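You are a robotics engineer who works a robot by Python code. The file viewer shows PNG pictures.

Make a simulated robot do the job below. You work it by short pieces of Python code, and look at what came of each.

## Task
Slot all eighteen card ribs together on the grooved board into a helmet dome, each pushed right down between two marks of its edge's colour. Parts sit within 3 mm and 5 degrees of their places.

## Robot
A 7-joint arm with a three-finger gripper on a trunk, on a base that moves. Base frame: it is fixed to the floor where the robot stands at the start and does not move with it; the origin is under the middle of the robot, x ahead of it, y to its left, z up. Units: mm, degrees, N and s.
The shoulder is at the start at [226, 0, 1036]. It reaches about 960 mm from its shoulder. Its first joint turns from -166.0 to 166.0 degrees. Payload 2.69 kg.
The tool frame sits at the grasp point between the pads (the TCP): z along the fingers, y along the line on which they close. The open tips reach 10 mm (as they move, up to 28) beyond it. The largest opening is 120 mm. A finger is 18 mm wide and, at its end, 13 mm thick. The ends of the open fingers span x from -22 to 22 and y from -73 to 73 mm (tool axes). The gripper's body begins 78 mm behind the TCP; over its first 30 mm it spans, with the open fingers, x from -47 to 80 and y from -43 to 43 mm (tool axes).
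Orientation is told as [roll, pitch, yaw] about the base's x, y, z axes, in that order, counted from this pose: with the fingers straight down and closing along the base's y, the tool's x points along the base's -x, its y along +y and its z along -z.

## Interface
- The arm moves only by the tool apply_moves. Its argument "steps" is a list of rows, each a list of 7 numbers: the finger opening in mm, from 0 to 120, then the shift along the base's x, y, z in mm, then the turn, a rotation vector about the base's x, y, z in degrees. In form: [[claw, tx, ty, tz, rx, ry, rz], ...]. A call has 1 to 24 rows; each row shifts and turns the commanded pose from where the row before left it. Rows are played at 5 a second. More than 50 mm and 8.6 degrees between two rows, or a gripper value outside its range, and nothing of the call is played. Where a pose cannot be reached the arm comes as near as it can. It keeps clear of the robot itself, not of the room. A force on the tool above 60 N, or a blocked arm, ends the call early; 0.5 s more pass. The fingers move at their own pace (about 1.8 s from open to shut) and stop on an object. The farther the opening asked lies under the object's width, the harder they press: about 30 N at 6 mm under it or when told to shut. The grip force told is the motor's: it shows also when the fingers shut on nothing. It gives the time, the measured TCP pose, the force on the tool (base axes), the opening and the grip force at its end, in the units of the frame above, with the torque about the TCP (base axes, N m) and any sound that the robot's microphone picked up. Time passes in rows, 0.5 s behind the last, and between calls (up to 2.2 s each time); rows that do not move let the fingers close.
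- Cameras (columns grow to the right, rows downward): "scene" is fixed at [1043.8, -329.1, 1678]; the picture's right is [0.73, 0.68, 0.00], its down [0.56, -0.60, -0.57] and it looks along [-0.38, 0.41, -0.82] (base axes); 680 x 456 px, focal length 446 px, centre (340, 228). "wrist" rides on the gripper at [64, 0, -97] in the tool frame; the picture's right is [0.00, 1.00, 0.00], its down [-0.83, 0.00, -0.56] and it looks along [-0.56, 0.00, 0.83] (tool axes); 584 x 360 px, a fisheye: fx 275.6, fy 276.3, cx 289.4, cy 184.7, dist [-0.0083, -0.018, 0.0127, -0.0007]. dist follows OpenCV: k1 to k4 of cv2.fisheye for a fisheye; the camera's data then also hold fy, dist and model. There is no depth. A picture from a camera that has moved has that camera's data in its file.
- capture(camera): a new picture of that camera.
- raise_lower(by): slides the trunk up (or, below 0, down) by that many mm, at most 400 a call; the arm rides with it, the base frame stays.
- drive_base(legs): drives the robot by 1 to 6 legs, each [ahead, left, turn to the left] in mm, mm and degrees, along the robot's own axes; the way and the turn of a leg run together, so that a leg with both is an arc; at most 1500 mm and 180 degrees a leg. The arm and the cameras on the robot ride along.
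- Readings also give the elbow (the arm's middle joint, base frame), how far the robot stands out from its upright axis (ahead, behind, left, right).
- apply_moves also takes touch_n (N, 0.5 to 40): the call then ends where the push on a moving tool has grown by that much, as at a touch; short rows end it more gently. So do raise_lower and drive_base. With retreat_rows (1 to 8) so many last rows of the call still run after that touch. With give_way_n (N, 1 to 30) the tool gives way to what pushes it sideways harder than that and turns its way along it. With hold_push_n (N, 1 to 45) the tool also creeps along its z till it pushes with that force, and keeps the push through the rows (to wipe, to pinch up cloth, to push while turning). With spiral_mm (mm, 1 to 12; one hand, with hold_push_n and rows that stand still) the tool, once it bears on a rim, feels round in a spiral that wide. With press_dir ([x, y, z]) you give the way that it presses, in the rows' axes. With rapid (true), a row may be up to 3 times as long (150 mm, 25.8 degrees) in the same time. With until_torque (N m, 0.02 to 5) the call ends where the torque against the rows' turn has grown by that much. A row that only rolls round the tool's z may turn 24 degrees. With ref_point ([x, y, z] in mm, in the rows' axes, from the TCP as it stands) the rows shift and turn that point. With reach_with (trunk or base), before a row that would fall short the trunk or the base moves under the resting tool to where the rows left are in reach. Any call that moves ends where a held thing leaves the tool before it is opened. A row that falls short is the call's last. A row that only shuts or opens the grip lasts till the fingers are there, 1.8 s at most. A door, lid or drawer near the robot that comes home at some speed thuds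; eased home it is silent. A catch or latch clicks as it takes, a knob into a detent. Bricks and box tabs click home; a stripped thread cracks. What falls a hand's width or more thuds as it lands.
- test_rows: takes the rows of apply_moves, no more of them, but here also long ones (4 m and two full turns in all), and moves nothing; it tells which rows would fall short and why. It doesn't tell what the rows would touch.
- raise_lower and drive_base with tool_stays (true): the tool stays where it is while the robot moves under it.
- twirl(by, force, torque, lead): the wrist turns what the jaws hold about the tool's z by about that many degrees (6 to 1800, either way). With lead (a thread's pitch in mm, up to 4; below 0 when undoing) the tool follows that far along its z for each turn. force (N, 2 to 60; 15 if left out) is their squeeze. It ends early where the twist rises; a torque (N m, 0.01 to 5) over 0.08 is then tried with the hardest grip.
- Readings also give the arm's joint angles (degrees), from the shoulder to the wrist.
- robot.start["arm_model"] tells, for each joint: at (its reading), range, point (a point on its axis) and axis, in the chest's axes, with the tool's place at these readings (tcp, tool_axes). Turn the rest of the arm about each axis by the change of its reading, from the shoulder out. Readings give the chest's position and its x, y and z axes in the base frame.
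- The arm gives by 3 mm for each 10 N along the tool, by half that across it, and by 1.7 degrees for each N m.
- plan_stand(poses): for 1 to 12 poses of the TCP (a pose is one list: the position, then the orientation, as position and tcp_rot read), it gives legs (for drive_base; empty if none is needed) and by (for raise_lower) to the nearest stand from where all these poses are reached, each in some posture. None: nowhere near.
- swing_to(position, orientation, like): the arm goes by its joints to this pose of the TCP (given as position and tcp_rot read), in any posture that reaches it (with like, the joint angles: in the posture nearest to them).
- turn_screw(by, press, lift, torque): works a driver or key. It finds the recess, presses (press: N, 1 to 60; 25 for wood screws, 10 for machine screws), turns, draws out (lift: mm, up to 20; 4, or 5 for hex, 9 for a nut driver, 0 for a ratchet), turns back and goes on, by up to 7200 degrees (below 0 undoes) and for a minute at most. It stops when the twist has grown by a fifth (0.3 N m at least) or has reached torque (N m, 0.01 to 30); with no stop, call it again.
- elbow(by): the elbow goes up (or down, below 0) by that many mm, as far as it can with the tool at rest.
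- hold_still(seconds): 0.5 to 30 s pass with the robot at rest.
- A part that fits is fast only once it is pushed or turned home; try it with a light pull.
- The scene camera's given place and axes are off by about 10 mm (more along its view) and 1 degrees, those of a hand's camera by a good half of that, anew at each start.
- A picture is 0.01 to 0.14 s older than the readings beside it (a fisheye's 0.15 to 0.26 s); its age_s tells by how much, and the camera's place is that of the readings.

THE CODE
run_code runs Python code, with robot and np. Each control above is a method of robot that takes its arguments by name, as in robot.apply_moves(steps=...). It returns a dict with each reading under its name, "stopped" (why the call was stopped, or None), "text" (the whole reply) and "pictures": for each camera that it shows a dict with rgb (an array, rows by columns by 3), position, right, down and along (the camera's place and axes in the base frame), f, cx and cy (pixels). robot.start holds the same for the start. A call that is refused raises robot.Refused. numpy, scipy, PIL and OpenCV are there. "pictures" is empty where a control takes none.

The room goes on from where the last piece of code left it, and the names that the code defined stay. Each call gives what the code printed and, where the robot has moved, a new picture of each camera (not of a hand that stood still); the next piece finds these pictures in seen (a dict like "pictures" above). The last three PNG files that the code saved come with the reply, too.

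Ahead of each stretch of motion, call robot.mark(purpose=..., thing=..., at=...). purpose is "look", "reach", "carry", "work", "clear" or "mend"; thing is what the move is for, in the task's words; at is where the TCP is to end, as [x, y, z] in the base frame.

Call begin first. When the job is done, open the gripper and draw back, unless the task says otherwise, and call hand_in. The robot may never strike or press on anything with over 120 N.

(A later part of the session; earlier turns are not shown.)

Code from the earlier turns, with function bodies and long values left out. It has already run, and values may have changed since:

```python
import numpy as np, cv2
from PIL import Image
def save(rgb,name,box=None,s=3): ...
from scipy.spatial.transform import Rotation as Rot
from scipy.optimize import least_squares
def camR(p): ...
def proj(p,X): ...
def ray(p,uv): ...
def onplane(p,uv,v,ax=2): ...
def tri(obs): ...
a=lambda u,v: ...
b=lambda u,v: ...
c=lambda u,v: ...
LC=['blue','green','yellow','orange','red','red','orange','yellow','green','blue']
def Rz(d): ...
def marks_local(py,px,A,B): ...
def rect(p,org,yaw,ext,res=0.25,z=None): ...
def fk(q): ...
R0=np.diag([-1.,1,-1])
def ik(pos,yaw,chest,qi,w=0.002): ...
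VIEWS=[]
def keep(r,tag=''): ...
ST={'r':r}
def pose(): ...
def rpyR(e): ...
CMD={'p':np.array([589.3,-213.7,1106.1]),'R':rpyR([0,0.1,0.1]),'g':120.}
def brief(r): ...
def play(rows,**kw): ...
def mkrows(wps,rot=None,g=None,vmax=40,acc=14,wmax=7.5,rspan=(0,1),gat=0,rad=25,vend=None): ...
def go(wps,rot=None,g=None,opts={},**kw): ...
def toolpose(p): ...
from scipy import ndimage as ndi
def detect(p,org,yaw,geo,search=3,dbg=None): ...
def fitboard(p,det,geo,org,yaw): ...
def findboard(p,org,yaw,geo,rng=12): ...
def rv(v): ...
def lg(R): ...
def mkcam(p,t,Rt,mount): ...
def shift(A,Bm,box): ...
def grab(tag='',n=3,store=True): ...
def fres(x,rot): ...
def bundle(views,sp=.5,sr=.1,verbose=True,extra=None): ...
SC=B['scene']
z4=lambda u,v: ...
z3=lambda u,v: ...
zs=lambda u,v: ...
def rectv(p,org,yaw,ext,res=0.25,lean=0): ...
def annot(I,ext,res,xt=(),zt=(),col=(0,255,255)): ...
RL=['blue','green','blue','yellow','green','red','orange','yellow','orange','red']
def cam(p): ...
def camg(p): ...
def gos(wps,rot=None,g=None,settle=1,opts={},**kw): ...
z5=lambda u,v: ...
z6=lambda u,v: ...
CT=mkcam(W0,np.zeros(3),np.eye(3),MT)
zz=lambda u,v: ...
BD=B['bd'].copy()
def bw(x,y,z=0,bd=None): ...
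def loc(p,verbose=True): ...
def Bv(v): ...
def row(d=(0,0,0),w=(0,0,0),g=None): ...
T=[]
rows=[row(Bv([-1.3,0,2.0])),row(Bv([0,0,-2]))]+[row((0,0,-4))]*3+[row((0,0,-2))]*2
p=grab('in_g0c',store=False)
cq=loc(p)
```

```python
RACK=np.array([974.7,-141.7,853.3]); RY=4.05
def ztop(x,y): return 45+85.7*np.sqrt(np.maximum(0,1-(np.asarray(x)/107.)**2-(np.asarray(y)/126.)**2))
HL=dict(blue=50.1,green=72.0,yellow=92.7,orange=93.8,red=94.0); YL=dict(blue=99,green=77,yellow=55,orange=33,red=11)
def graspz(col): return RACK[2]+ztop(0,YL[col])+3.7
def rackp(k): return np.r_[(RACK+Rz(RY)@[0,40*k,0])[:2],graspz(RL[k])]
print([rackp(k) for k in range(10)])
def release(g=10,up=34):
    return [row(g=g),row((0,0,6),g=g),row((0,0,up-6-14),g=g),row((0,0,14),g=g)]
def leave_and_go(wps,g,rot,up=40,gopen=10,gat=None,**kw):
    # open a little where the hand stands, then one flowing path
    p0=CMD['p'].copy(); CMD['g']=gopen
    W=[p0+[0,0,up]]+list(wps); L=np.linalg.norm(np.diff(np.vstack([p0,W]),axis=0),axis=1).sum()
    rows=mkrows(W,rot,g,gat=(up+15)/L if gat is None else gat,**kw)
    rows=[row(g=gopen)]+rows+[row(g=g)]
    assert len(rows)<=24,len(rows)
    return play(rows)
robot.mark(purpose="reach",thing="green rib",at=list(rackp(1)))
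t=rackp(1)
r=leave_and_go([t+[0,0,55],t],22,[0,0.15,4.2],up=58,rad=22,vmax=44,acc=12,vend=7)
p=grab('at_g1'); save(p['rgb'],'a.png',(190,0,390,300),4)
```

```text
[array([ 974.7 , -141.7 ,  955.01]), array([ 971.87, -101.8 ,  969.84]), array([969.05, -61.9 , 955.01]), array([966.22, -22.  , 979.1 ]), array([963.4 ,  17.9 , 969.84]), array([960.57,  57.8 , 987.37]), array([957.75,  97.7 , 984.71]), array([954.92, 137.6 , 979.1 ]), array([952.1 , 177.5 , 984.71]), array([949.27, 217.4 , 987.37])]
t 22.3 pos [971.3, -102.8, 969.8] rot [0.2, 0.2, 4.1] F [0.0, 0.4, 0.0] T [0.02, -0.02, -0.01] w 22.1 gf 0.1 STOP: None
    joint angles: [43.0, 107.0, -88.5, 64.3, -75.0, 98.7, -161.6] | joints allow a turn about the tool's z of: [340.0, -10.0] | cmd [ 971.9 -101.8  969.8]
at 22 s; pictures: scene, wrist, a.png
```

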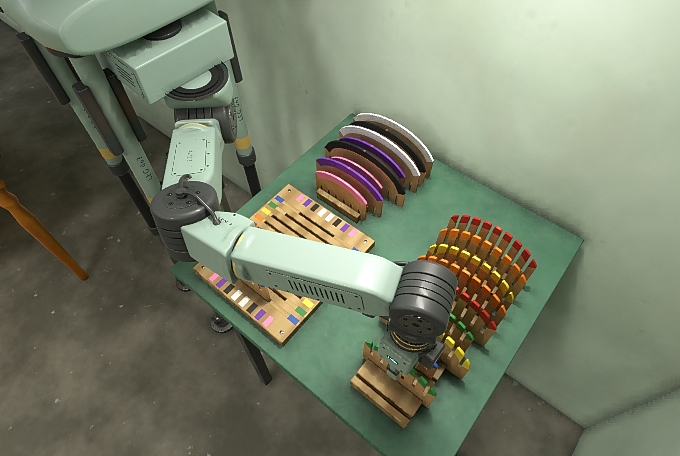

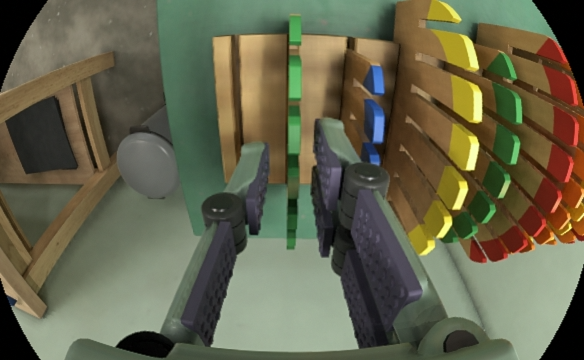

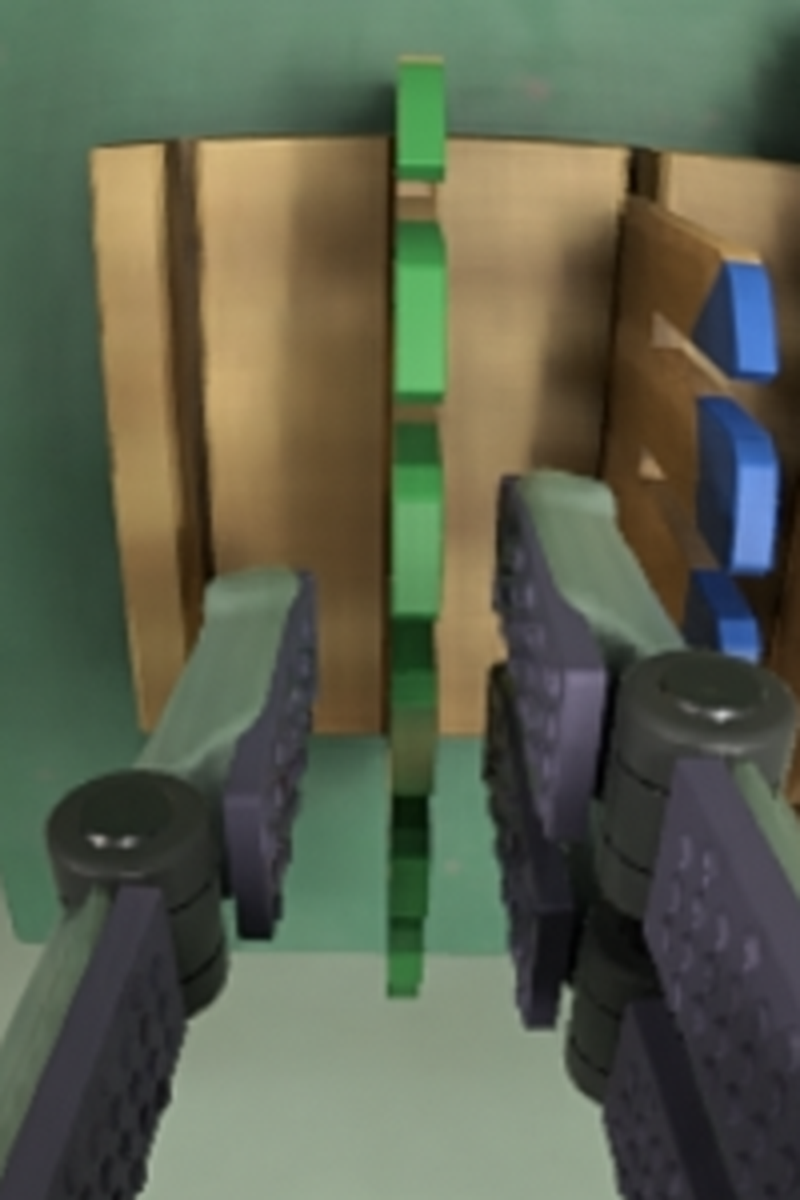

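```python
def samp(p,uv):
    uv=np.asarray(uv,float); I=p['rgb'].astype(float)
    return np.stack([ndi.map_coordinates(I[...,k],[uv[:,1],uv[:,0]],order=1,mode='nearest') for k in range(3)],1)
def chroma(c): 
    c=np.asarray(c,float)+6; l=np.log(c); return l-l.mean(-1,keepdims=True)
def edges1d(t,Cc,i0,win):
    # first strong colour change on both sides of index i0
    fg=np.median(Cc[i0-win:i0+win+1],0); dist=np.linalg.norm(chroma(Cc)-chroma(fg),axis=1); out=[]
    for sg in(-1,1):
        seg=dist[i0::sg]; full=np.percentile(seg[len(seg)*2//3:],50)
        j=np.argmax(seg>full*.5); a_=(full*.5-seg[j-1])/(seg[j]-seg[j-1]+1e-9)
        out.append(t[i0]+sg*(j-1+a_)*(t[1]-t[0]))
    return out
def lateral(p,zt,xs,y0=0,hw=6,x0=0):
    res=[]
    for x in xs:
        ys=np.arange(-hw,hw+.01,.1); yc=y0
        for it in range(2):
            acc=0
            for dx in(-2,-1,0,1,2):
                acc=acc+samp(p,proj(CT,np.c_[np.full(len(ys),x0-x-dx),ys+yc,np.full(len(ys),zt(x+dx))]))
            e=edges1d(ys+yc,acc/5,len(ys)//2,6); yc=(e[0]+e[1])/2
        res.append((x,yc,e[1]-e[0]))
    return np.array(res)
def slotx(p,col,zb,yc=0,x0=0,slots=(-55,-33)):
    out=[]
    for s in slots:
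        if abs(s)+8>HL[col]: continue
        z1=zb-ztop(s-3,YL[col])+3.0; z2=zb-ztop(s+3,YL[col])+21
        xs=np.arange(s-9,s+4,.05)
        uv=lambda dy:proj(CT,np.c_[x0-xs,np.full(len(xs),yc+dy),np.full(len(xs),z1)])
        Cc=sum(samp(p,uv(dy)) for dy in(-.8,0,.8))/3; ch=chroma(Cc); fg=np.median(ch[:40],0); dist=np.linalg.norm(ch-fg,axis=1)
        j=np.argmax(dist); th=dist[j]/2; j1=np.argmax(dist>th); k=j+np.argmax(dist[j:]<th)
        x2=onplane(CT,uv(0)[k],z2)[0,0]
        out.append((s,x0-xs[j1],x2,dist[j]))
    return np.array(out)
pb=[v for v in VIEWS if v['tag']=='grip_b1'][0]; pg=VIEWS[-1]
print(lateral(pb,lambda x:101.7-ztop(x,99),[-42,-26]),slotx(pb,'blue',101.7,-.2,1))
print(lateral(pg,lambda x:116.5-ztop(x,77),[-64,-44,-22,44],1),slotx(pg,'green',116.5,1.2,0))
print('green near end',onplane(CT,zz(421,57),116.5-78))
```

```text
[[-42.    -0.35   5.45]
 [-26.     0.04   6.22]] [[-33.    37.15  30.54   1.07]]
[[-64.     1.16   5.14]
 [-44.     1.03   5.08]
 [-22.     0.97   5.13]
 [ 44.     0.71   4.51]] [[-55.    56.75  50.25   0.68]
 [-33.    34.8   27.49   0.56]]
green near end [[70.85  1.14 38.5 ]]
at 22 s; pictures: none, as the robot has not moved
```

```python
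HL=dict(blue=50.3,green=72.3,yellow=92.9,orange=94.0,red=94.2)
GH=dict(blue=50.7,green=72.6,yellow=93.2,orange=94.3,red=94.5)
def Ry(d): return rv(np.array([0,d,0.]))
def Rx(d): return rv(np.array([d,0,0.]))
H={}
def meas_lower(p,col,zb,x0=0,y0=0,verbose=True):
    xs=[x for x in(-64,-44,-24) if abs(x)+6<HL[col]]
    L=lateral(p,lambda x:zb-ztop(x,YL[col]),xs,y0,x0=x0); good=np.abs(L[:,2]-5.15)<.7
    yc=np.median(L[good,1]) if good.any() else y0
    Sx=slotx(p,col,zb,yc,x0); off=(Sx[:,1]+Sx[:,2])/2+Sx[:,0]
    if verbose: print('lateral',L.tolist() and L.round(2).tolist(),'slots',Sx.round(2).tolist(),'off',off)
    return off[0]+(0.2 if Sx[0,0]==-33 else 0),yc
def tcp_for(corner_b,pitch,cx,zb,cy=-.2):
    Rb=Ry(pitch)@R0
    return np.array(corner_b)-Rb@[cx,cy,zb],Rb
def tobase(tb,Rb): return Bv(tb)+BD[:3],Rz(BD[3])@Rb
def eul(Rt): return Rot.from_matrix(Rt@R0).as_euler('xyz',degrees=True)
def pick_carry(k,i,dy,xoff,lift,via=None,shut=True):
    col=RL[k]; assert LC[i]==col
    zb=ST['r']['position'][2]-RACK[2]+.3
    H.update(col=col,i=i,zb=zb,xoff=xoff,pitch=-np.degrees(4.8/(2*HL[col])))
    robot.mark(purpose="reach",thing=col+" rib",at=list(CMD['p']+Bv([0,dy,0])))
    r=play([row(Bv([0,dy,0]),g=0),row(g=0)])
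    if not 4<r['gripper_width']<6.2: print('BAD GRIP'); return
    H['pg']=grab('grip',store=False)
    tb,Rb=tcp_for([-GH[col]+2,(i-4.5)*22,6],H['pitch'],xoff+HL[col],zb); t,Rt=tobase(tb,Rb)
    robot.mark(purpose="carry",thing=col+" rib",at=list(t))
    up=CMD['p']+[0,0,lift]
    W=[up]+(via(up,t) if via else [np.r_[t[:2],max(t[2]+25,up[2])]])+[t]
    r=gos(W,rot=eul(Rt),settle=2,vmax=46,acc=13,rad=22,vend=8,rspan=(.15,.85))
    return hover_look()
def hover_look():
    col=H['col']; p=grab('over'); cq=loc(p); H['cq']=cq
    print('at grasp:',meas_lower(H['pg'],col,H['zb'],H['xoff'],-.2))
    H['xm'],H['ym']=meas_lower(p,col,H['zb'],H['xoff'],-.2); print('now',H['xm'],H['ym'])
    print('near corner in board',cq['tb']+cq['Rb']@[H['xm']+HL[col],-.2,H['zb']],'target',-GH[col],(H['i']-4.5)*22)
    I=np.hstack([np.array(Image.fromarray(q['rgb']).crop((230,0,350,260)).resize((480,1040),Image.LANCZOS)) for q in(H['pg'],p)]); Image.fromarray(I).save('a.png')
r=pick_carry(1,1,1.2,-1.5,48)
```

```text
t 22.9 pos [970.9, -102.1, 969.0] rot [-0.2, -0.2, 4.1] F [0.6, 0.0, 0.2] T [-0.04, -0.01, -0.01] w 5.3 gf 11.7 STOP: None
    joint angles: [43.0, 107.1, -88.5, 64.9, -75.3, 98.3, -161.1] | joints allow a turn about the tool's z of: [340.0, -10.0] | cmd [ 971.8 -100.6  969.8]
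t 25.8 pos [638.0, -138.7, 991.9] rot [-0.1, -1.9, 4.1] F [-0.5, -0.7, 0.5] T [0.01, 0.01, -0.01] w 5.3 gf 28.1 STOP: None
    mean force: [-0.11, 0.25, -0.57] | joint angles: [97.8, 106.8, -61.7, 130.9, -59.8, 97.3, -144.3] | joints allow a turn about the tool's z of: [20.0, -30.0] | cmd [ 640.2 -135.7  994.4]
n 19 corr [ 0.73  1.59 -0.38  0.05 -0.11  0.06] rms 1.26 tool in board [ -5.36 -77.82 122.47] [-0.05 -2.05  0.02]
lateral [[-64.0, 1.48, 5.52], [-44.0, 1.5, 5.12], [-24.0, 1.39, 5.11]] slots [[-55.0, 57.3, 50.82, 0.67], [-33.0, 35.0, 27.73, 0.55]] off [-0.94 -1.63]
at grasp: (np.float64(-0.9419632826171096), np.float64(1.4844538241176946))
lateral [[-64.0, -0.39, 4.58], [-44.0, -0.42, 4.83], [-24.0, -0.01, 5.32]] slots [[-55.0, 57.4, 51.04, 0.72], [-33.0, 35.1, 27.62, 0.63]] off [-0.78 -1.64]
now -0.7804693330011148 -0.39395944892870083
near corner in board [-72.65 -78.15   3.18] target -72.6 -77.0
at 26 s; pictures: scene, wrist, a.png
```

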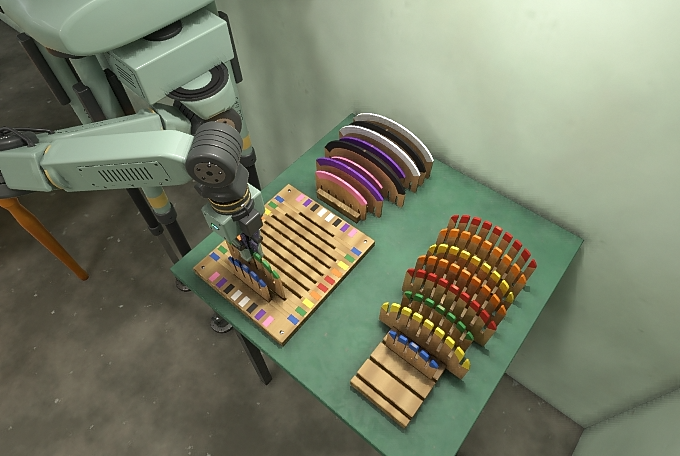

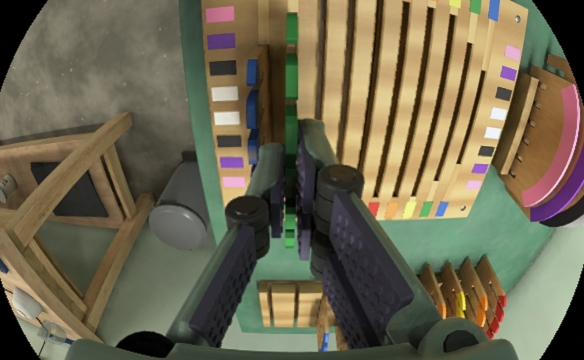

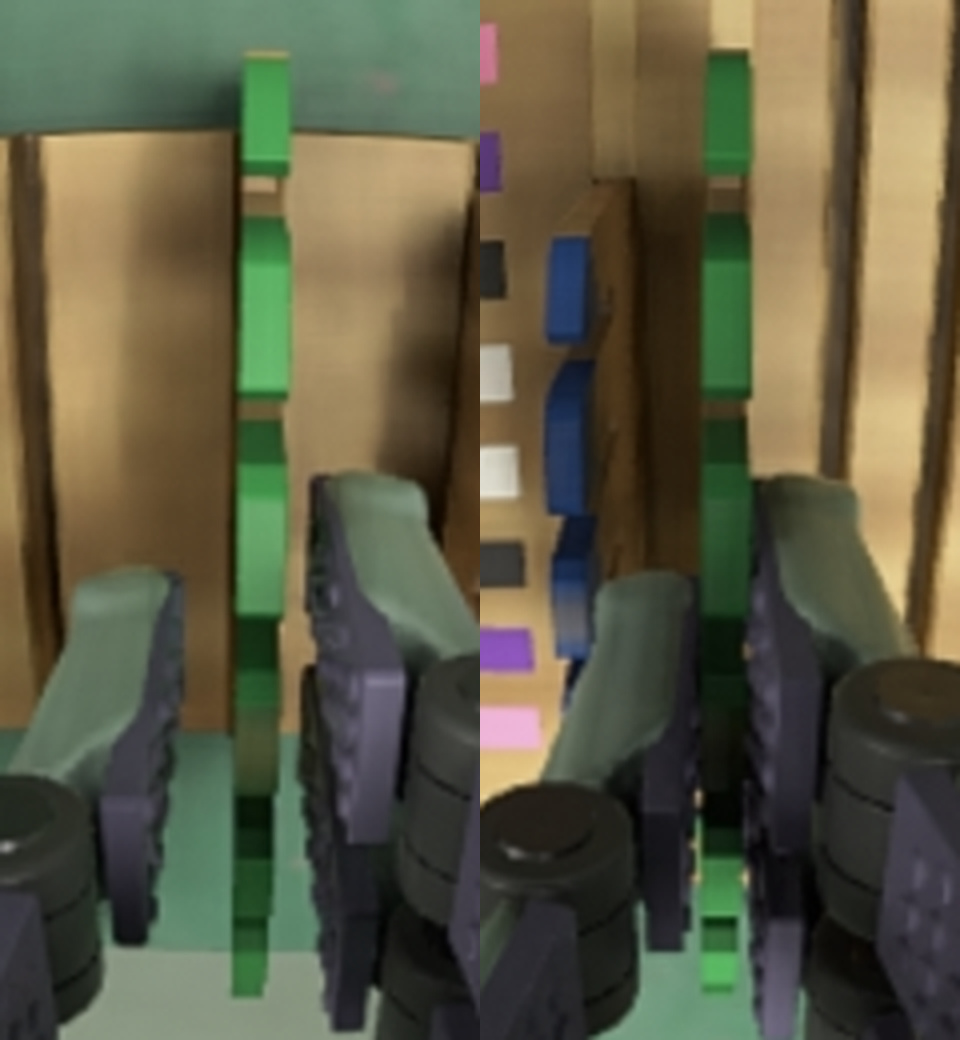

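```python
print(ST['r']['text'])
r=robot.hold_still(seconds=1.0); ST['r']=r; print(r['text'])
p=grab('over',store=False); cq=loc(p); H['cq']=cq
print('near corner in board',cq['tb']+cq['Rb']@[H['xm']+HL['green'],-.2,H['zb']])
```

```text
time_s: 25.8
position: [638.0, -138.7, 991.9]
tcp_rot: [-0.1, -1.9, 4.1]
ft_force: [-0.5, -0.7, 0.5]
mean force: [-0.11, 0.25, -0.57]
torque: [0.01, 0.01, -0.01]
gripper_width: 5.3
grasp_force: 28.1
joint angles: [97.8, 106.8, -61.7, 130.9, -59.8, 97.3, -144.3]
elbow: [341.4, -341.3, 1153.2]
joints allow a turn about the tool's z of: [20.0, -30.0]
trunk travel left (down, up): [-613.0, 0.0]
robot x, y, heading: [128.7, 0.8, 0.1]
stands out: [555.0, 306.0, 306.0, 418.0]
chest position: [255.4, 0.4, 1034.7]
chest axes: [[1.0, 0.0, 0.0], [0.0, 1.0, 0.0], [0.0, 0.0, 1.0]]
time_s: 26.8
position: [638.0, -138.7, 992.1]
tcp_rot: [-0.1, -1.9, 4.1]
ft_force: [-0.6, -0.1, 0.9]
mean force: [-0.13, 0.15, -0.09]
torque: [-0.02, -0.02, -0.01]
gripper_width: 5.3
grasp_force: 28.4
joint angles: [97.8, 106.8, -61.7, 130.8, -59.7, 97.3, -144.3]
elbow: [341.4, -341.3, 1153.2]
trunk travel left (down, up): [-613.0, 0.0]
robot x, y, heading: [128.8, 0.8, 0.1]
stands out: [555.0, 306.0, 306.0, 418.0]
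chest position: [255.5, 0.4, 1034.7]
chest axes: [[1.0, 0.0, 0.0], [0.0, 1.0, 0.0], [0.0, 0.0, 1.0]]
n 18 corr [ 0.82  1.43 -0.24  0.06 -0.13  0.04] rms 1.17 tool in board [ -5.29 -77.98 122.81] [-0.04 -2.09  0.01]
near corner in board [-72.51 -78.29   3.49]
at 27 s; pictures: scene, wrist
```

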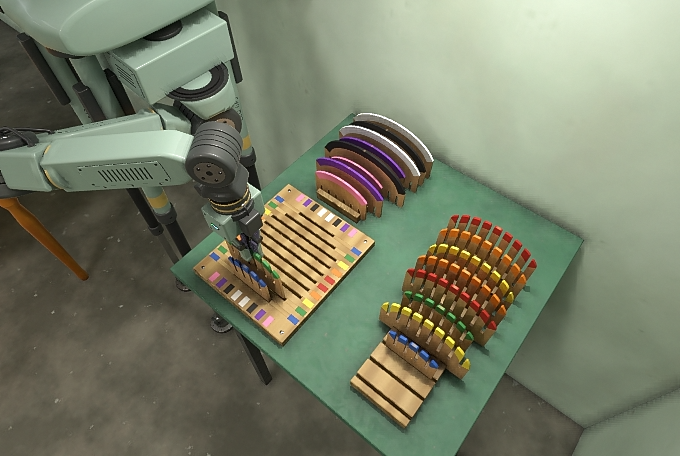

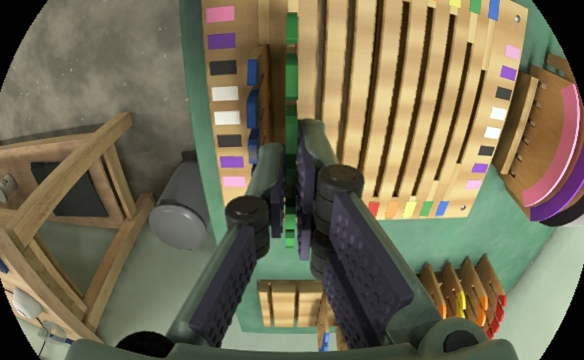

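```python
def rows_from(cq,pt,traj,g=None):
    # traj: list of (point in board frame, board-frame rotation) for tool point pt
    t0,Rr=cq['tb'].copy(),cq['Rb'].copy(); rows=[]
    for P_,Rb in traj:
        t=np.array(P_,float)-Rb@pt
        rows.append(row(Bv(t-t0),Bv(lg(Rb@Rr.T)),g)); t0,Rr=t,Rb
    return rows
def insert_lower(dx=0,dy=0):
    col=H['col']; cq=H['cq']; pt=np.array([H['xm']+HL[col],-.2,H['zb']]); e=-GH[col]+dx; y=(H['i']-4.5)*22+dy; pc=H['pitch']
    c0=cq['tb']+cq['Rb']@pt
    T=[((e+2,y,min(c0[2],3)),pc),((e+2,y,-.5),pc),((e+2,y,-4.2),pc),((e-1.0,y,-4.4),pc),((e-1.0,y,-5),pc/2),((e-.8,y,-6.5),0),((e,y,-10),0),((e+.3,y,-14),0),((e+.3,y,-17),0),((e+.3,y,-19),0),((e+.3,y,-21),0)]
    robot.mark(purpose="work",thing=col+" rib",at=list(bw(H['xm'],y,H['zb']-15)))
    r=play(rows_from(cq,pt,[(P_,Ry(a_)@R0) for P_,a_ in T]),touch_n=10)
    return check_lower()
def check_lower():
    col=H['col']; p=grab('in'); cq=loc(p); H['cq']=cq
    xm,ym=meas_lower(p,col,H['zb'],H['xm'],-.2)
    print('near corner',cq['tb']+cq['Rb']@[xm+HL[col],-.2,H['zb']],'far corner',cq['tb']+cq['Rb']@[xm-HL[col],-.2,H['zb']])
    save(p['rgb'],'a.png',(190,0,390,300),3)
    return (cq['tb']+cq['Rb']@[xm,-.2,H['zb']])[2]
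insert_lower()
```

```text
t 29.0 pos [643.4, -134.1, 982.1] rot [-0.3, 0.2, 4.0] F [1.0, 0.1, 0.3] T [0.02, -0.04, 0.02] w 5.3 gf 28.7 STOP: stopped in row 9: the force on the tool changed by as much as was asked; the commanded pose now lies on the row's line, as far along as the tool got
    joint angles: [95.5, 107.1, -64.4, 130.2, -60.5, 97.4, -143.4] | joints allow a turn about the tool's z of: [20.0, -30.0] | stopped in row 9: the force on the tool changed by as much as was asked; the commanded pose now lies on the row's line, as far along as the tool got | cmd [ 643.4 -134.1  982.1]
n 19 corr [ 0.45  0.8  -1.14  0.09 -0.27  0.03] rms 1.32 tool in board [  0.31 -75.87 111.6 ] [-0.22 -0.11 -0.11]
lateral [[-64.0, -0.46, 4.81], [-44.0, -0.42, 4.92], [-24.0, -0.06, 5.39]] slots [[-55.0, 57.12, 51.06, 0.75], [-33.0, 34.27, 27.12, 0.55]] off [-0.91 -2.3 ]
near corner [-70.85 -76.39  -5.34] far corner [ 73.75 -76.67  -5.06]
at 29 s; pictures: scene, wrist, a.png
```

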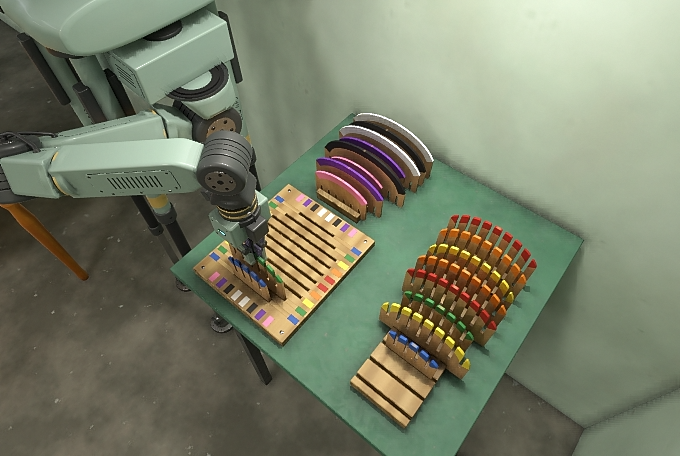

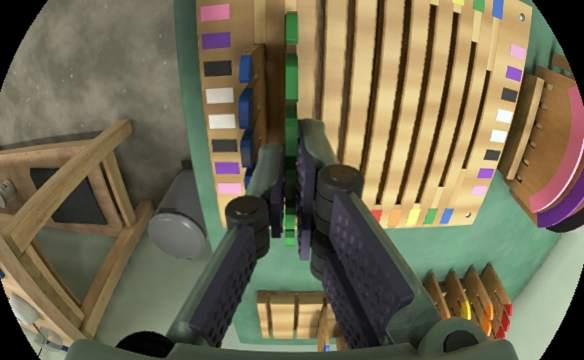

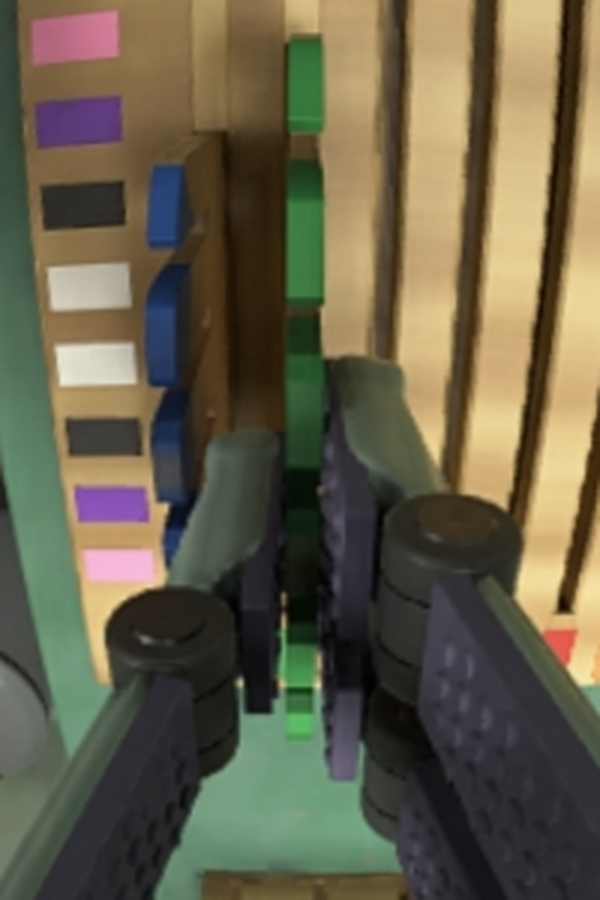

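```python
p=VIEWS[-1]; ph=VIEWS[-2]
I=np.hstack([np.array(Image.fromarray(q['rgb']).crop((265,0,320,130)).resize((440,1040),Image.BICUBIC).point(lambda v:min(255,int(255*(v/255)**.7)))) for q in(ph,p)]+[np.array(Image.fromarray(q['rgb']).crop((275,130,305,260)).resize((240,1040),Image.BICUBIC).point(lambda v:min(255,int(255*(v/255)**.7)))) for q in(ph,p)]); Image.fromarray(I).save('a.png')
def scene(n=4):
    ps=[robot.capture(camera='scene')['pictures']['scene']['rgb'].astype(float) for _ in range(n)]
    q=dict(SC); q['rgb']=np.mean(ps,0).round().astype(np.uint8); return q
sq=scene(); save(sq['rgb'],'b.png',(215,235,305,315),11)
```

```text
at 29 s; pictures: a.png, b.png
```

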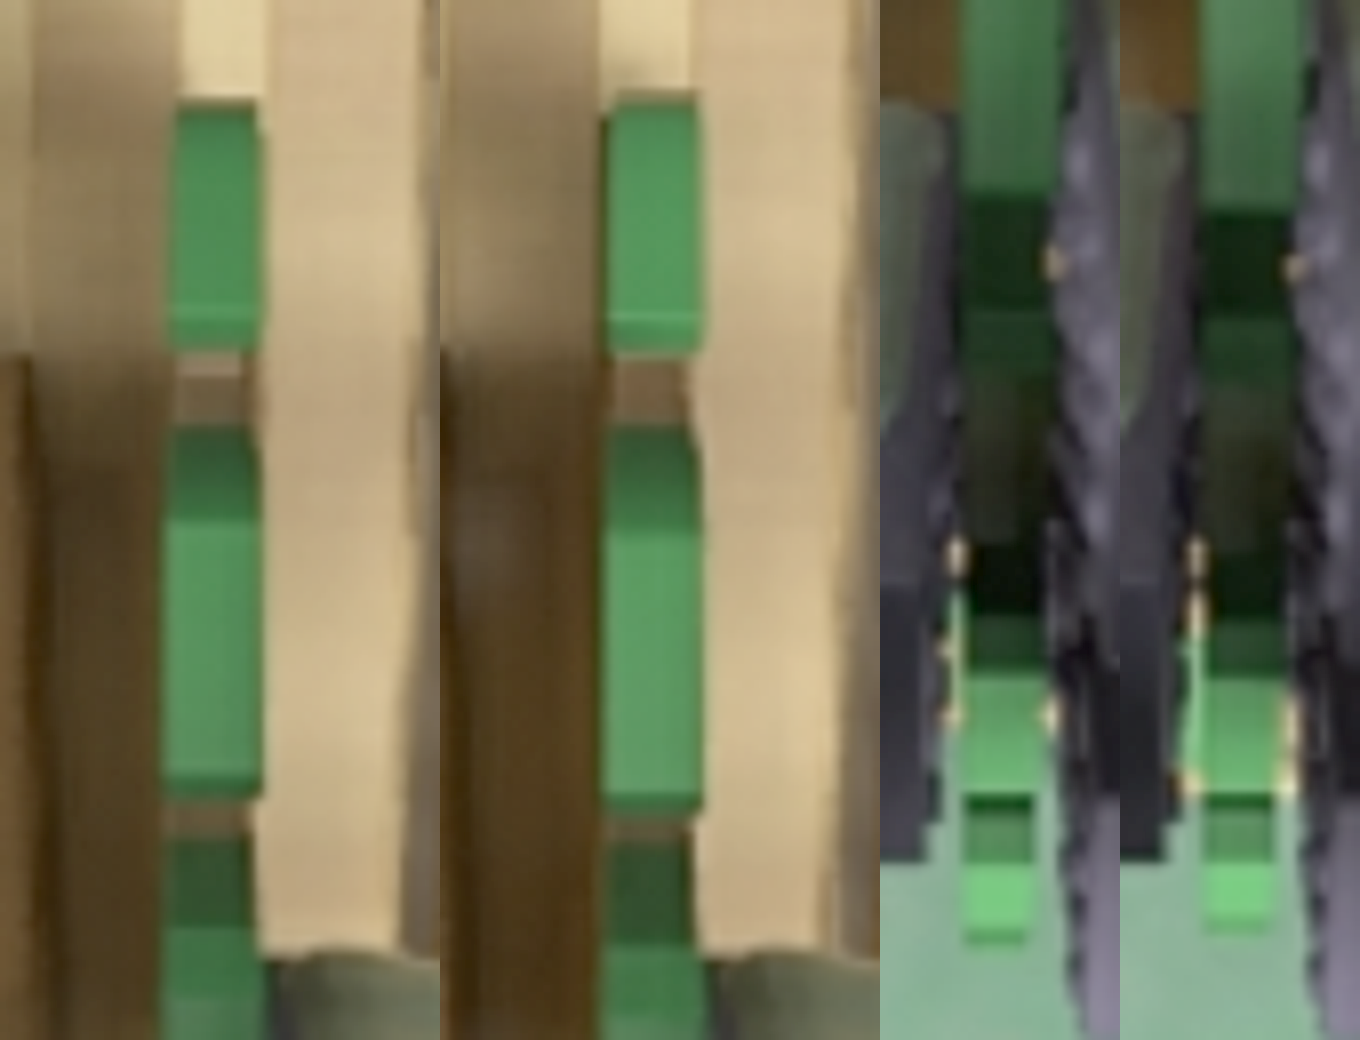

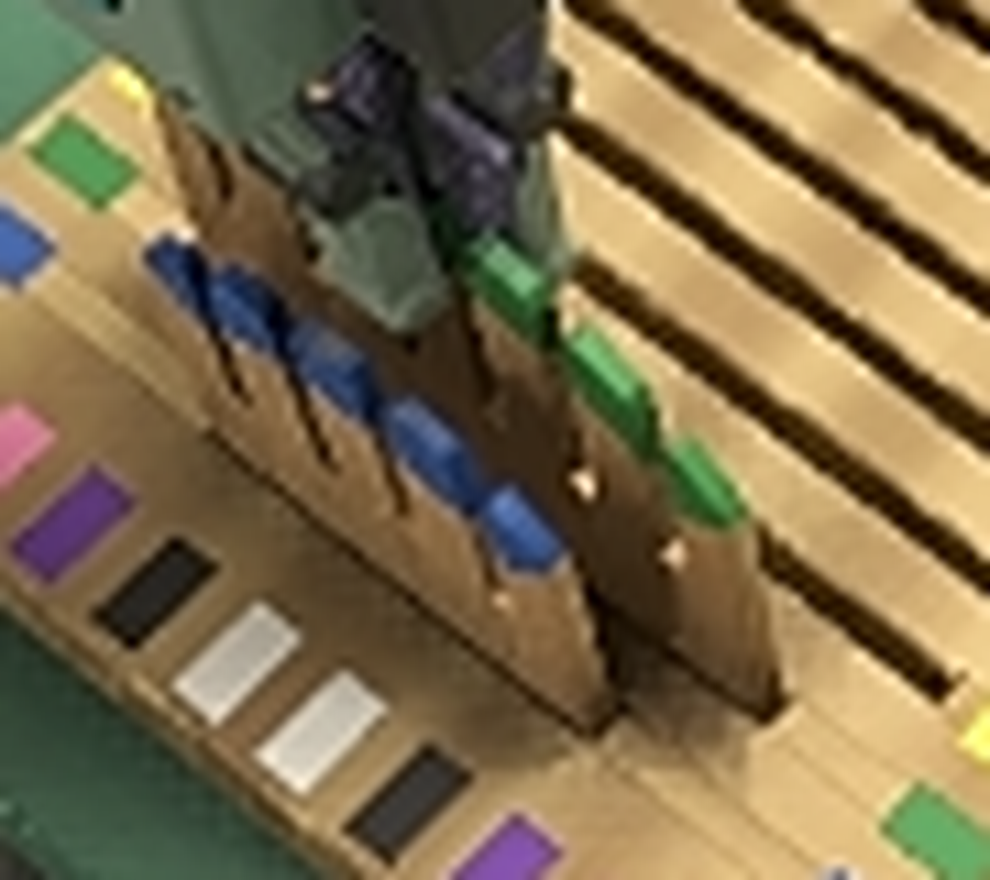

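```python
zb=H['zb']; xm=H['xm']
Ft=[(-72.3,76,100,92,0),(-58.2,87,350,353,0),(-52,45,375,362,0),(-52,79,428,428,0),(-52,97,520,528,0),(-36.2,103,798,815,0),(-30,87,838,840,0),(-14,111,190,210,130),(62,92,940,930,130)]
def fv(x,z,q):
    P_=np.array([xm-x,0,zb-z])-[0,0,20]; a_=np.radians(q[2])
    Pn=np.array([P_[0]*np.cos(a_)+P_[2]*np.sin(a_)+q[0],-.2,-P_[0]*np.sin(a_)+P_[2]*np.cos(a_)+q[1]+20]); return Pn
f=lambda q:[proj(CT,fv(x,z,q))[0,1]-proj(CT,fv(x,z,[0,0,0]))[0,1]-(v1-v0)/8 for x,z,v0,v1,o in Ft]
s=least_squares(f,[0,0,0]); print(s.x,s.fun); print([round(proj(CT,fv(x,z,[0,0,0]))[0,1]-(v0/8-.5+o),1) for x,z,v0,v1,o in Ft])
cq=H['cq']
for x in(-72.3,72.3): print(cq['tb']+cq['Rb']@fv(x,0,s.x))
print('groove end seen',(onplane(cq,[[286,115/8-.5]],BD[2])-BD[:3])@Rz(BD[3]))
```

```text
[-0.19 -0.62  1.6 ] [ 0.06 -0.17 -0.1  -0.11  0.15 -0.16  0.47 -0.12 -0.01]
[np.float64(0.5), np.float64(-1.0), np.float64(1.1), np.float64(0.7), np.float64(-6.1), np.float64(-0.9), np.float64(-2.5), np.float64(2.3), np.float64(2.0)]
[-73.47 -76.38  -2.69]
[ 71.08 -76.67  -6.45]
groove end seen [[-72.71 -80.06   0.  ]]
at 29 s; pictures: none, as the robot has not moved
```

```python
q=s.x.copy(); H['q']=q
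ptf=fv(72.3,0,q); c0=cq['tb']+cq['Rb']@ptf; print(c0)
T=[((73.0,-76.9,c0[2]+.3),-.1),((73.0,-76.9,c0[2]),-.8),((72.8,-76.9,c0[2]-.5),-1.6),((72.5,-76.9,-10),-1.6),((72.3,-76.9,-13),-1.6),((72.3,-76.9,-16),-1.6),((72.3,-76.9,-18),-1.6),((72.3,-76.9,-20),-1.6)]
robot.mark(purpose="mend",thing="green rib",at=list(bw(-2,-77,101)))
r=play(rows_from(cq,ptf,[(P_,Ry(a_)@R0) for P_,a_ in T]),touch_n=6)
p=grab('in'); cq=loc(p); H['cq']=cq
for x in(-72.3,72.3): print(cq['tb']+cq['Rb']@fv(x,0,q))
print(meas_lower(p,'green',zb,xm,-.2)); save(p['rgb'],'a.png',(190,0,390,300),3)
```

```text
[ 71.08 -76.67  -6.45]
t 31.2 pos [642.1, -136.7, 971.8] rot [0.1, -1.9, 4.0] F [-0.1, -0.2, 0.2] T [-0.06, -0.02, 0.0] w 5.3 gf 28.9 STOP: stopped in row 8: the force on the tool changed by as much as was asked; the commanded pose now lies on the row's line, as far along as the tool got
    joint angles: [97.1, 105.1, -64.6, 132.5, -62.7, 95.9, -143.4] | joints allow a turn about the tool's z of: [30.0, -30.0] | stopped in row 8: the force on the tool changed by as much as was asked; the commanded pose now lies on the row's line, as far along as the tool got | cmd [ 642.1 -136.7  971.8]
n 17 corr [-0.27  1.07 -1.33  0.02 -0.12  0.03] rms 1.17 tool in board [ -1.82 -76.97 100.52] [ 0.13 -2.07 -0.07]
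[-71.66 -76.82 -16.22]
[ 72.94 -76.99 -15.05]
lateral [[-64.0, -0.41, 4.9], [-44.0, -0.43, 4.88], [-24.0, -0.09, 5.32]] slots [[-55.0, 57.12, 51.06, 0.76], [-33.0, 34.37, 27.24, 0.54]] off [-0.91 -2.2 ]
(np.float64(-0.9098162434899422), np.float64(-0.4067348661459733))
at 31 s; pictures: scene, wrist, a.png
```

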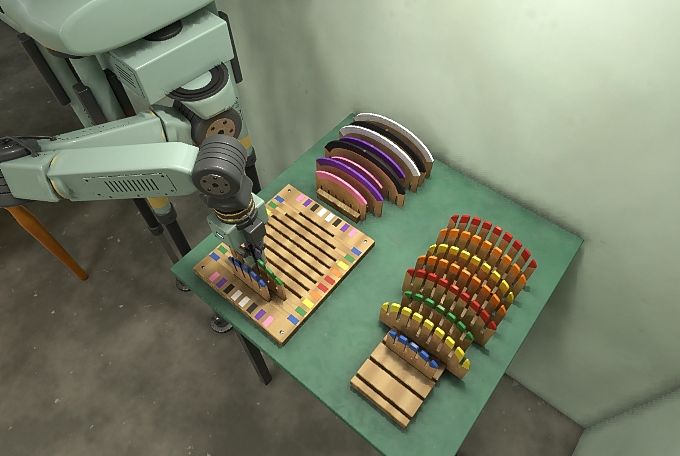

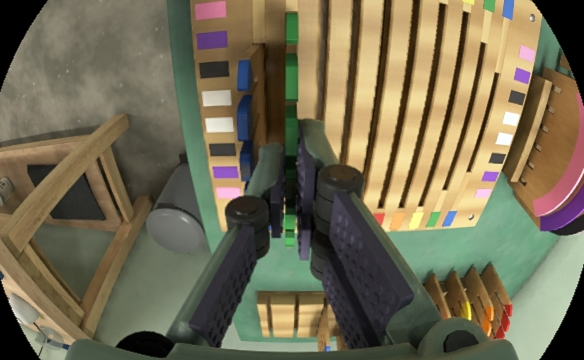

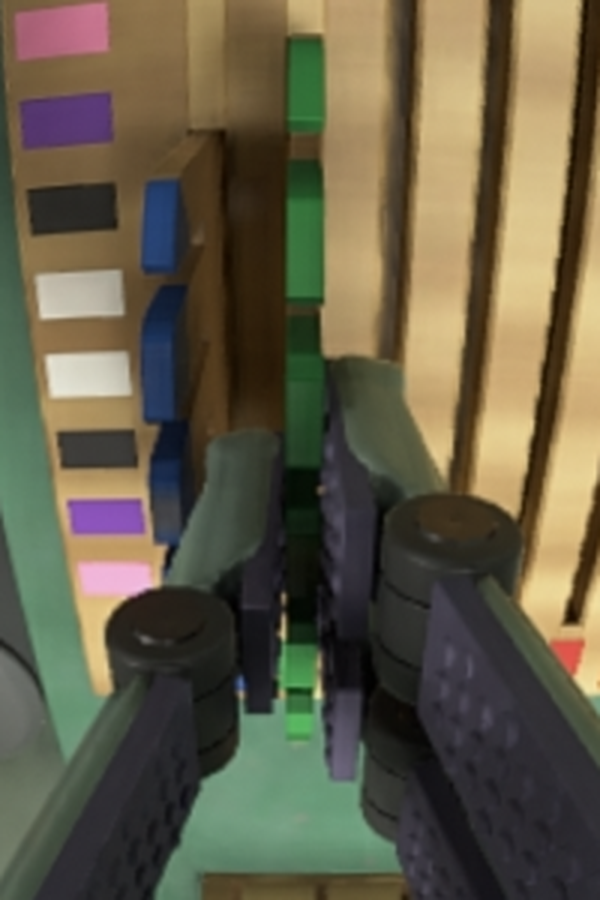

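```python
import re
def play(rows,**kw):
    rows=[[float(v) for v in x] for x in rows]
    r=robot.apply_moves(steps=rows,**kw); ST['r']=r
    Ps=[CMD['p'].copy()];Rs=[CMD['R'].copy()]
    for x in rows: Ps.append(Ps[-1]+np.array(x[1:4])); Rs.append(rv(np.array(x[4:7]))@Rs[-1])
    if r['stopped']:
        m=re.search(r'row (\d+)',r['stopped']); n=int(m.group(1)) if m else len(rows); pos=np.array(r['position'],float); best=(1e9,)
        for k in range(max(0,n-6),n):
            for a_ in np.linspace(0,1,21):
                P_=Ps[k]+(Ps[k+1]-Ps[k])*a_; dd=np.linalg.norm(P_-pos)
                if dd<best[0]: best=(dd,P_,rv(np.array(rows[k][4:7])*a_)@Rs[k])
        CMD['p'],CMD['R']=best[1],best[2]; CMD['g']=rows[n-1][0]
    else: CMD['p'],CMD['R'],CMD['g']=Ps[-1],Rs[-1],rows[-1][0]
    brief(r); return r
def brief(r):
    print('t',r['time_s'],'pos',r['position'],'rot',r['tcp_rot'],'F',r.get('mean force',r['ft_force']),'T',r['torque'],'w',r['gripper_width'],'gf',r['grasp_force'],'q',np.round(r['joint angles']).astype(int).tolist())
    extra=[l for l in r['text'].split('\n') if not any(l.startswith(k) for k in('time_s','position','tcp_rot','ft_force','torque','gripper_width','grasp_force','elbow','trunk travel','robot x','stands out','chest','joint','mean force'))]
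    print('    cmd',CMD['p'].round(1),eul(CMD['R']@R0).round(2),' | '.join(extra)[:260])
CMD['p']=cq['t'].copy(); CMD['p'][2]=971.5; CMD['R']=rpyR([0.1,-1.7,4.1])
def goto_rack(k,up=58,via=None):
    col=RL[k]; t=rackp(k)
    robot.mark(purpose="reach",thing=col+" rib",at=list(t))
    zc=max(CMD['p'][2]+up,t[2]+48,1032 if k>1 else 0)
    r=leave_and_go([np.r_[t[:2],zc],t],20,[0,0.1,4.15],up=zc-CMD['p'][2],rad=20,vmax=46,acc=13,vend=7,rspan=(.12,.85))
    p=grab('at_rack'); zb=r['position'][2]-RACK[2]
    H['pre']=meas_lower(p,col,zb,0,0); print(H['pre'])
    save(p['rgb'],'a.png',(190,0,390,300),3)
goto_rack(2)
```

```text
t 34.5 pos [968.5, -62.3, 953.5] rot [-0.1, 0.3, 4.1] F [-0.6, -0.5, -0.3] T [-0.02, 0.0, -0.03] w 20.1 gf 0.1 q [41, 105, -88, 68, -76, 98, -156]
    cmd [969.  -61.9 955. ] [0.   0.1  4.15] 
lateral [[-44.0, 0.16, 5.46], [-24.0, 0.36, 5.94]] slots [[-33.0, 35.85, 29.05, 0.99]] off [-0.55]
(np.float64(-0.3475304360473814), np.float64(0.15904833352824155))
at 35 s; pictures: scene, wrist, a.png
```

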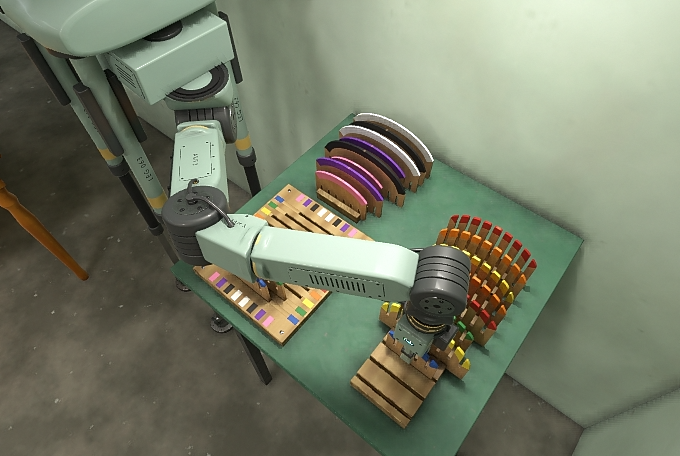

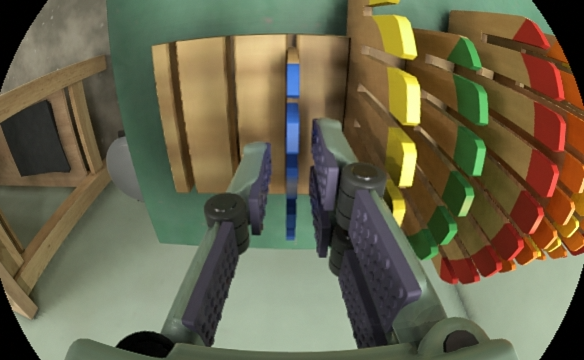

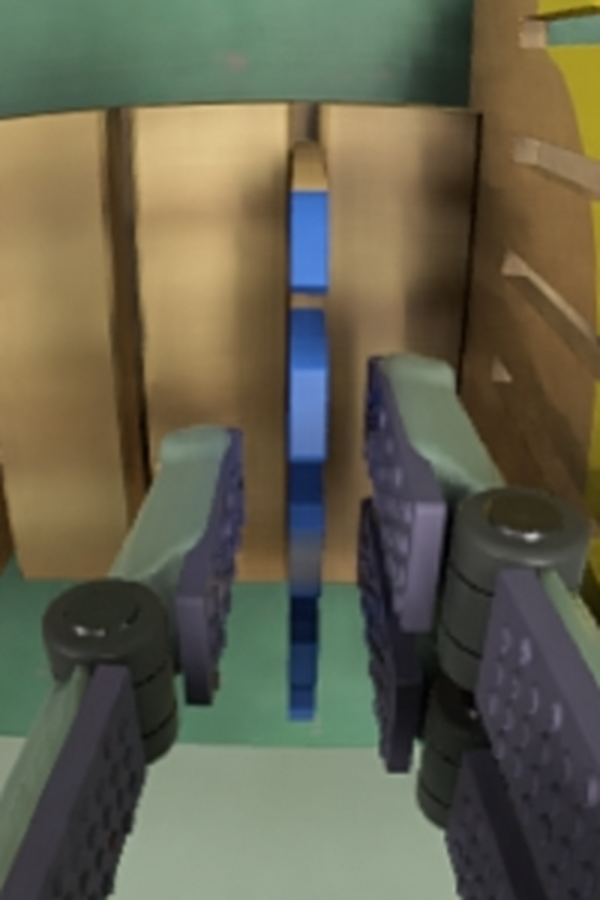

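```python
def Bl(P_): return Rz(BD[3]).T@(np.array(P_)-BD[:3])
def pick_carry(k,i,lift,via=None):
    col=RL[k]; assert LC[i]==col
    xoff,dy=H['pre']; dy+=.2; z1=ST['r']['position'][2]
    robot.mark(purpose="reach",thing=col+" rib",at=list(CMD['p']+Bv([0,dy,0])))
    r=play(([row(Bv([0,dy,0]))] if abs(dy)>1.2 else [])+[row(g=0),row(g=0)])
    if not 4<r['gripper_width']<6.2 or r['grasp_force']<20: print('BAD GRIP'); return
    zb=(r['position'][2]+z1)/2-RACK[2]
    H.update(col=col,i=i,zb=zb,xoff=xoff,pitch=-np.degrees(8/(2*HL[col])))
    H['pg']=grab('grip',store=False)
    tb,Rb=tcp_for([-GH[col]+2.5,(i-4.5)*22,6],H['pitch'],xoff+HL[col],zb); t,Rt=tobase(tb,Rb)
    robot.mark(purpose="carry",thing=col+" rib",at=list(t))
    up=CMD['p']+[0,0,lift]
    W=[up]+(via(up,t) if via else [np.r_[t[:2],max(t[2]+25,up[2])]])+[t]
    r=gos(W,rot=eul(Rt),settle=2,vmax=46,acc=13,rad=22,vend=8,rspan=(.2,.8))
    return hover_look()
def insert_lower(dx=0,dy=0,trust=1.):
    col=H['col']; cq=H['cq']; pt=np.array([H['xm']+HL[col],-.2,H['zb']]); e=-GH[col]+dx; y=(H['i']-4.5)*22+dy; pc=H['pitch']
    c0=cq['tb']+cq['Rb']@pt
    T=[((e+2.5,y,min(c0[2],2)),pc),((e+2.5,y,-3),pc),((e+2.5,y,-7.3),pc),((e-1.0,y,-7.5),pc),((e-1.0,y,-7.5),pc*.6),((e-1.0,y,-7.7),pc*.25),((e-.7,y,-8.5),0),((e,y,-11.5),0),((e+.3,y,-14.5),0),((e+.3,y,-17),0),((e+.3,y,-19),0),((e+.3,y,-21),0)]
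    robot.mark(purpose="work",thing=col+" rib",at=list(bw(H['xm'],y,H['zb']-15)))
    r=play(rows_from(cq,pt,[(P_,Ry(a_)@R0) for P_,a_ in T]),touch_n=7)
    return check_lower()
def via_b2(up,t):
    u=Bl(up); return [bw(175,u[1],u[2]), np.r_[t[:2]+Bv([35,-8,0])[:2],t[2]+25],t+[0,0,14]]
pick_carry(2,9,50,via_b2)
```

```text
t 35.9 pos [969.2, -63.1, 953.9] rot [0.0, 0.3, 4.1] F [-0.08, 0.45, -0.05] T [0.07, -0.02, -0.01] w 5.1 gf 28.5 q [41, 105, -87, 68, -76, 98, -156]
    cmd [969.  -61.9 955. ] [0.   0.1  4.15] 
t 39.0 pos [624.3, 39.5, 977.4] rot [0.1, -4.2, 3.9] F [-0.61, 0.2, -0.23] T [0.01, 0.0, -0.01] w 5.1 gf 28.2 q [71, 110, -59, 140, -57, 91, -108]
    cmd [624.9  39.7 979.4] [ 0.   -4.56  4.12] 
n 9 corr [-0.23  0.79 -0.54  0.07 -0.14  0.12] rms 2.91 tool in board [ -7.1   99.44 108.06] [ 0.15 -4.39 -0.06]
lateral [[-44.0, -0.34, 5.31], [-24.0, -0.66, 5.51]] slots [[-33.0, 35.1, 28.33, 0.92]] off [-1.29]
at grasp: (np.float64(-1.0859890447733413), np.float64(-0.49838374503722216))
lateral [[-44.0, -0.29, 5.01], [-24.0, 0.05, 5.33]] slots [[-33.0, 35.2, 28.1, 1.08]] off [-1.35]
now -1.1499137755444402 -0.11953737874226456
near corner in board [-48.43  99.55   4.19] target -50.7 99.0
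at 39 s; pictures: scene, wrist, a.png
```

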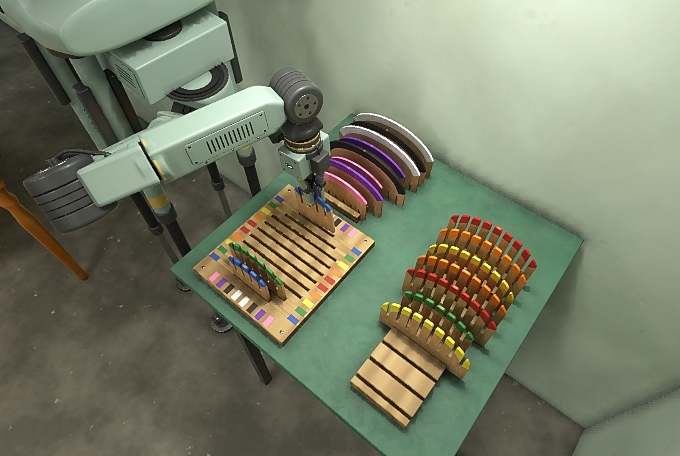

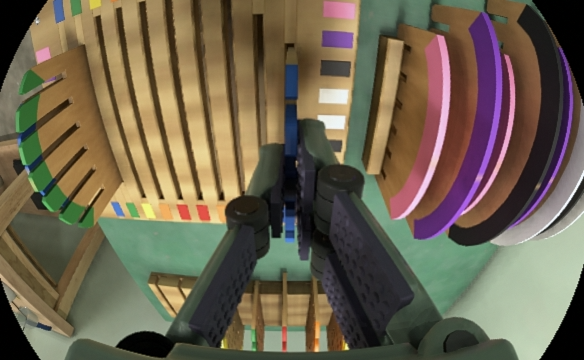

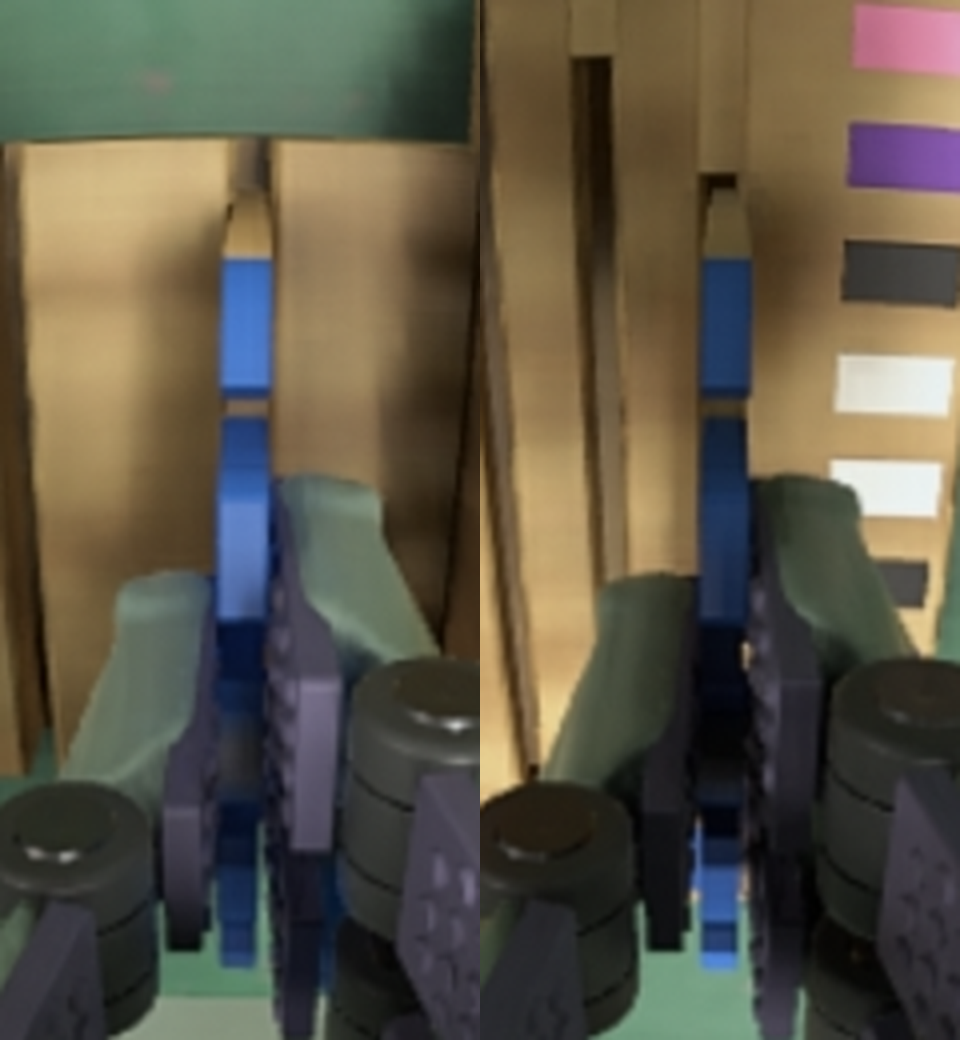

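```python
insert_lower()
```

```text
t 41.7 pos [629.4, 39.1, 954.8] rot [0.1, 0.1, 3.9] F [0.4, -0.2, 0.7] T [0.03, 0.03, 0.01] w 5.1 gf 28.7 q [69, 109, -65, 139, -59, 91, -109]
    cmd [630.8  39.9 954.8] [-0.15 -0.17  4.18] stopped in row 11: the force on the tool changed by as much as was asked; the commanded pose now lies on the row's line, as far along as the tool got
n 7 corr [-0.14  1.59  0.03 -0.   -0.03  0.15] rms 3.69 tool in board [-1.62 99.32 85.36] [ 0.11 -0.04 -0.09]
lateral [[-44.0, -0.25, 5.24], [-24.0, 0.11, 5.45]] slots [[-33.0, 35.1, 28.09, 1.03]] off [-1.4]
near corner [-50.66  99.39 -15.07] far corner [ 49.94  99.23 -15.  ]
at 42 s; pictures: scene, wrist, a.png
```

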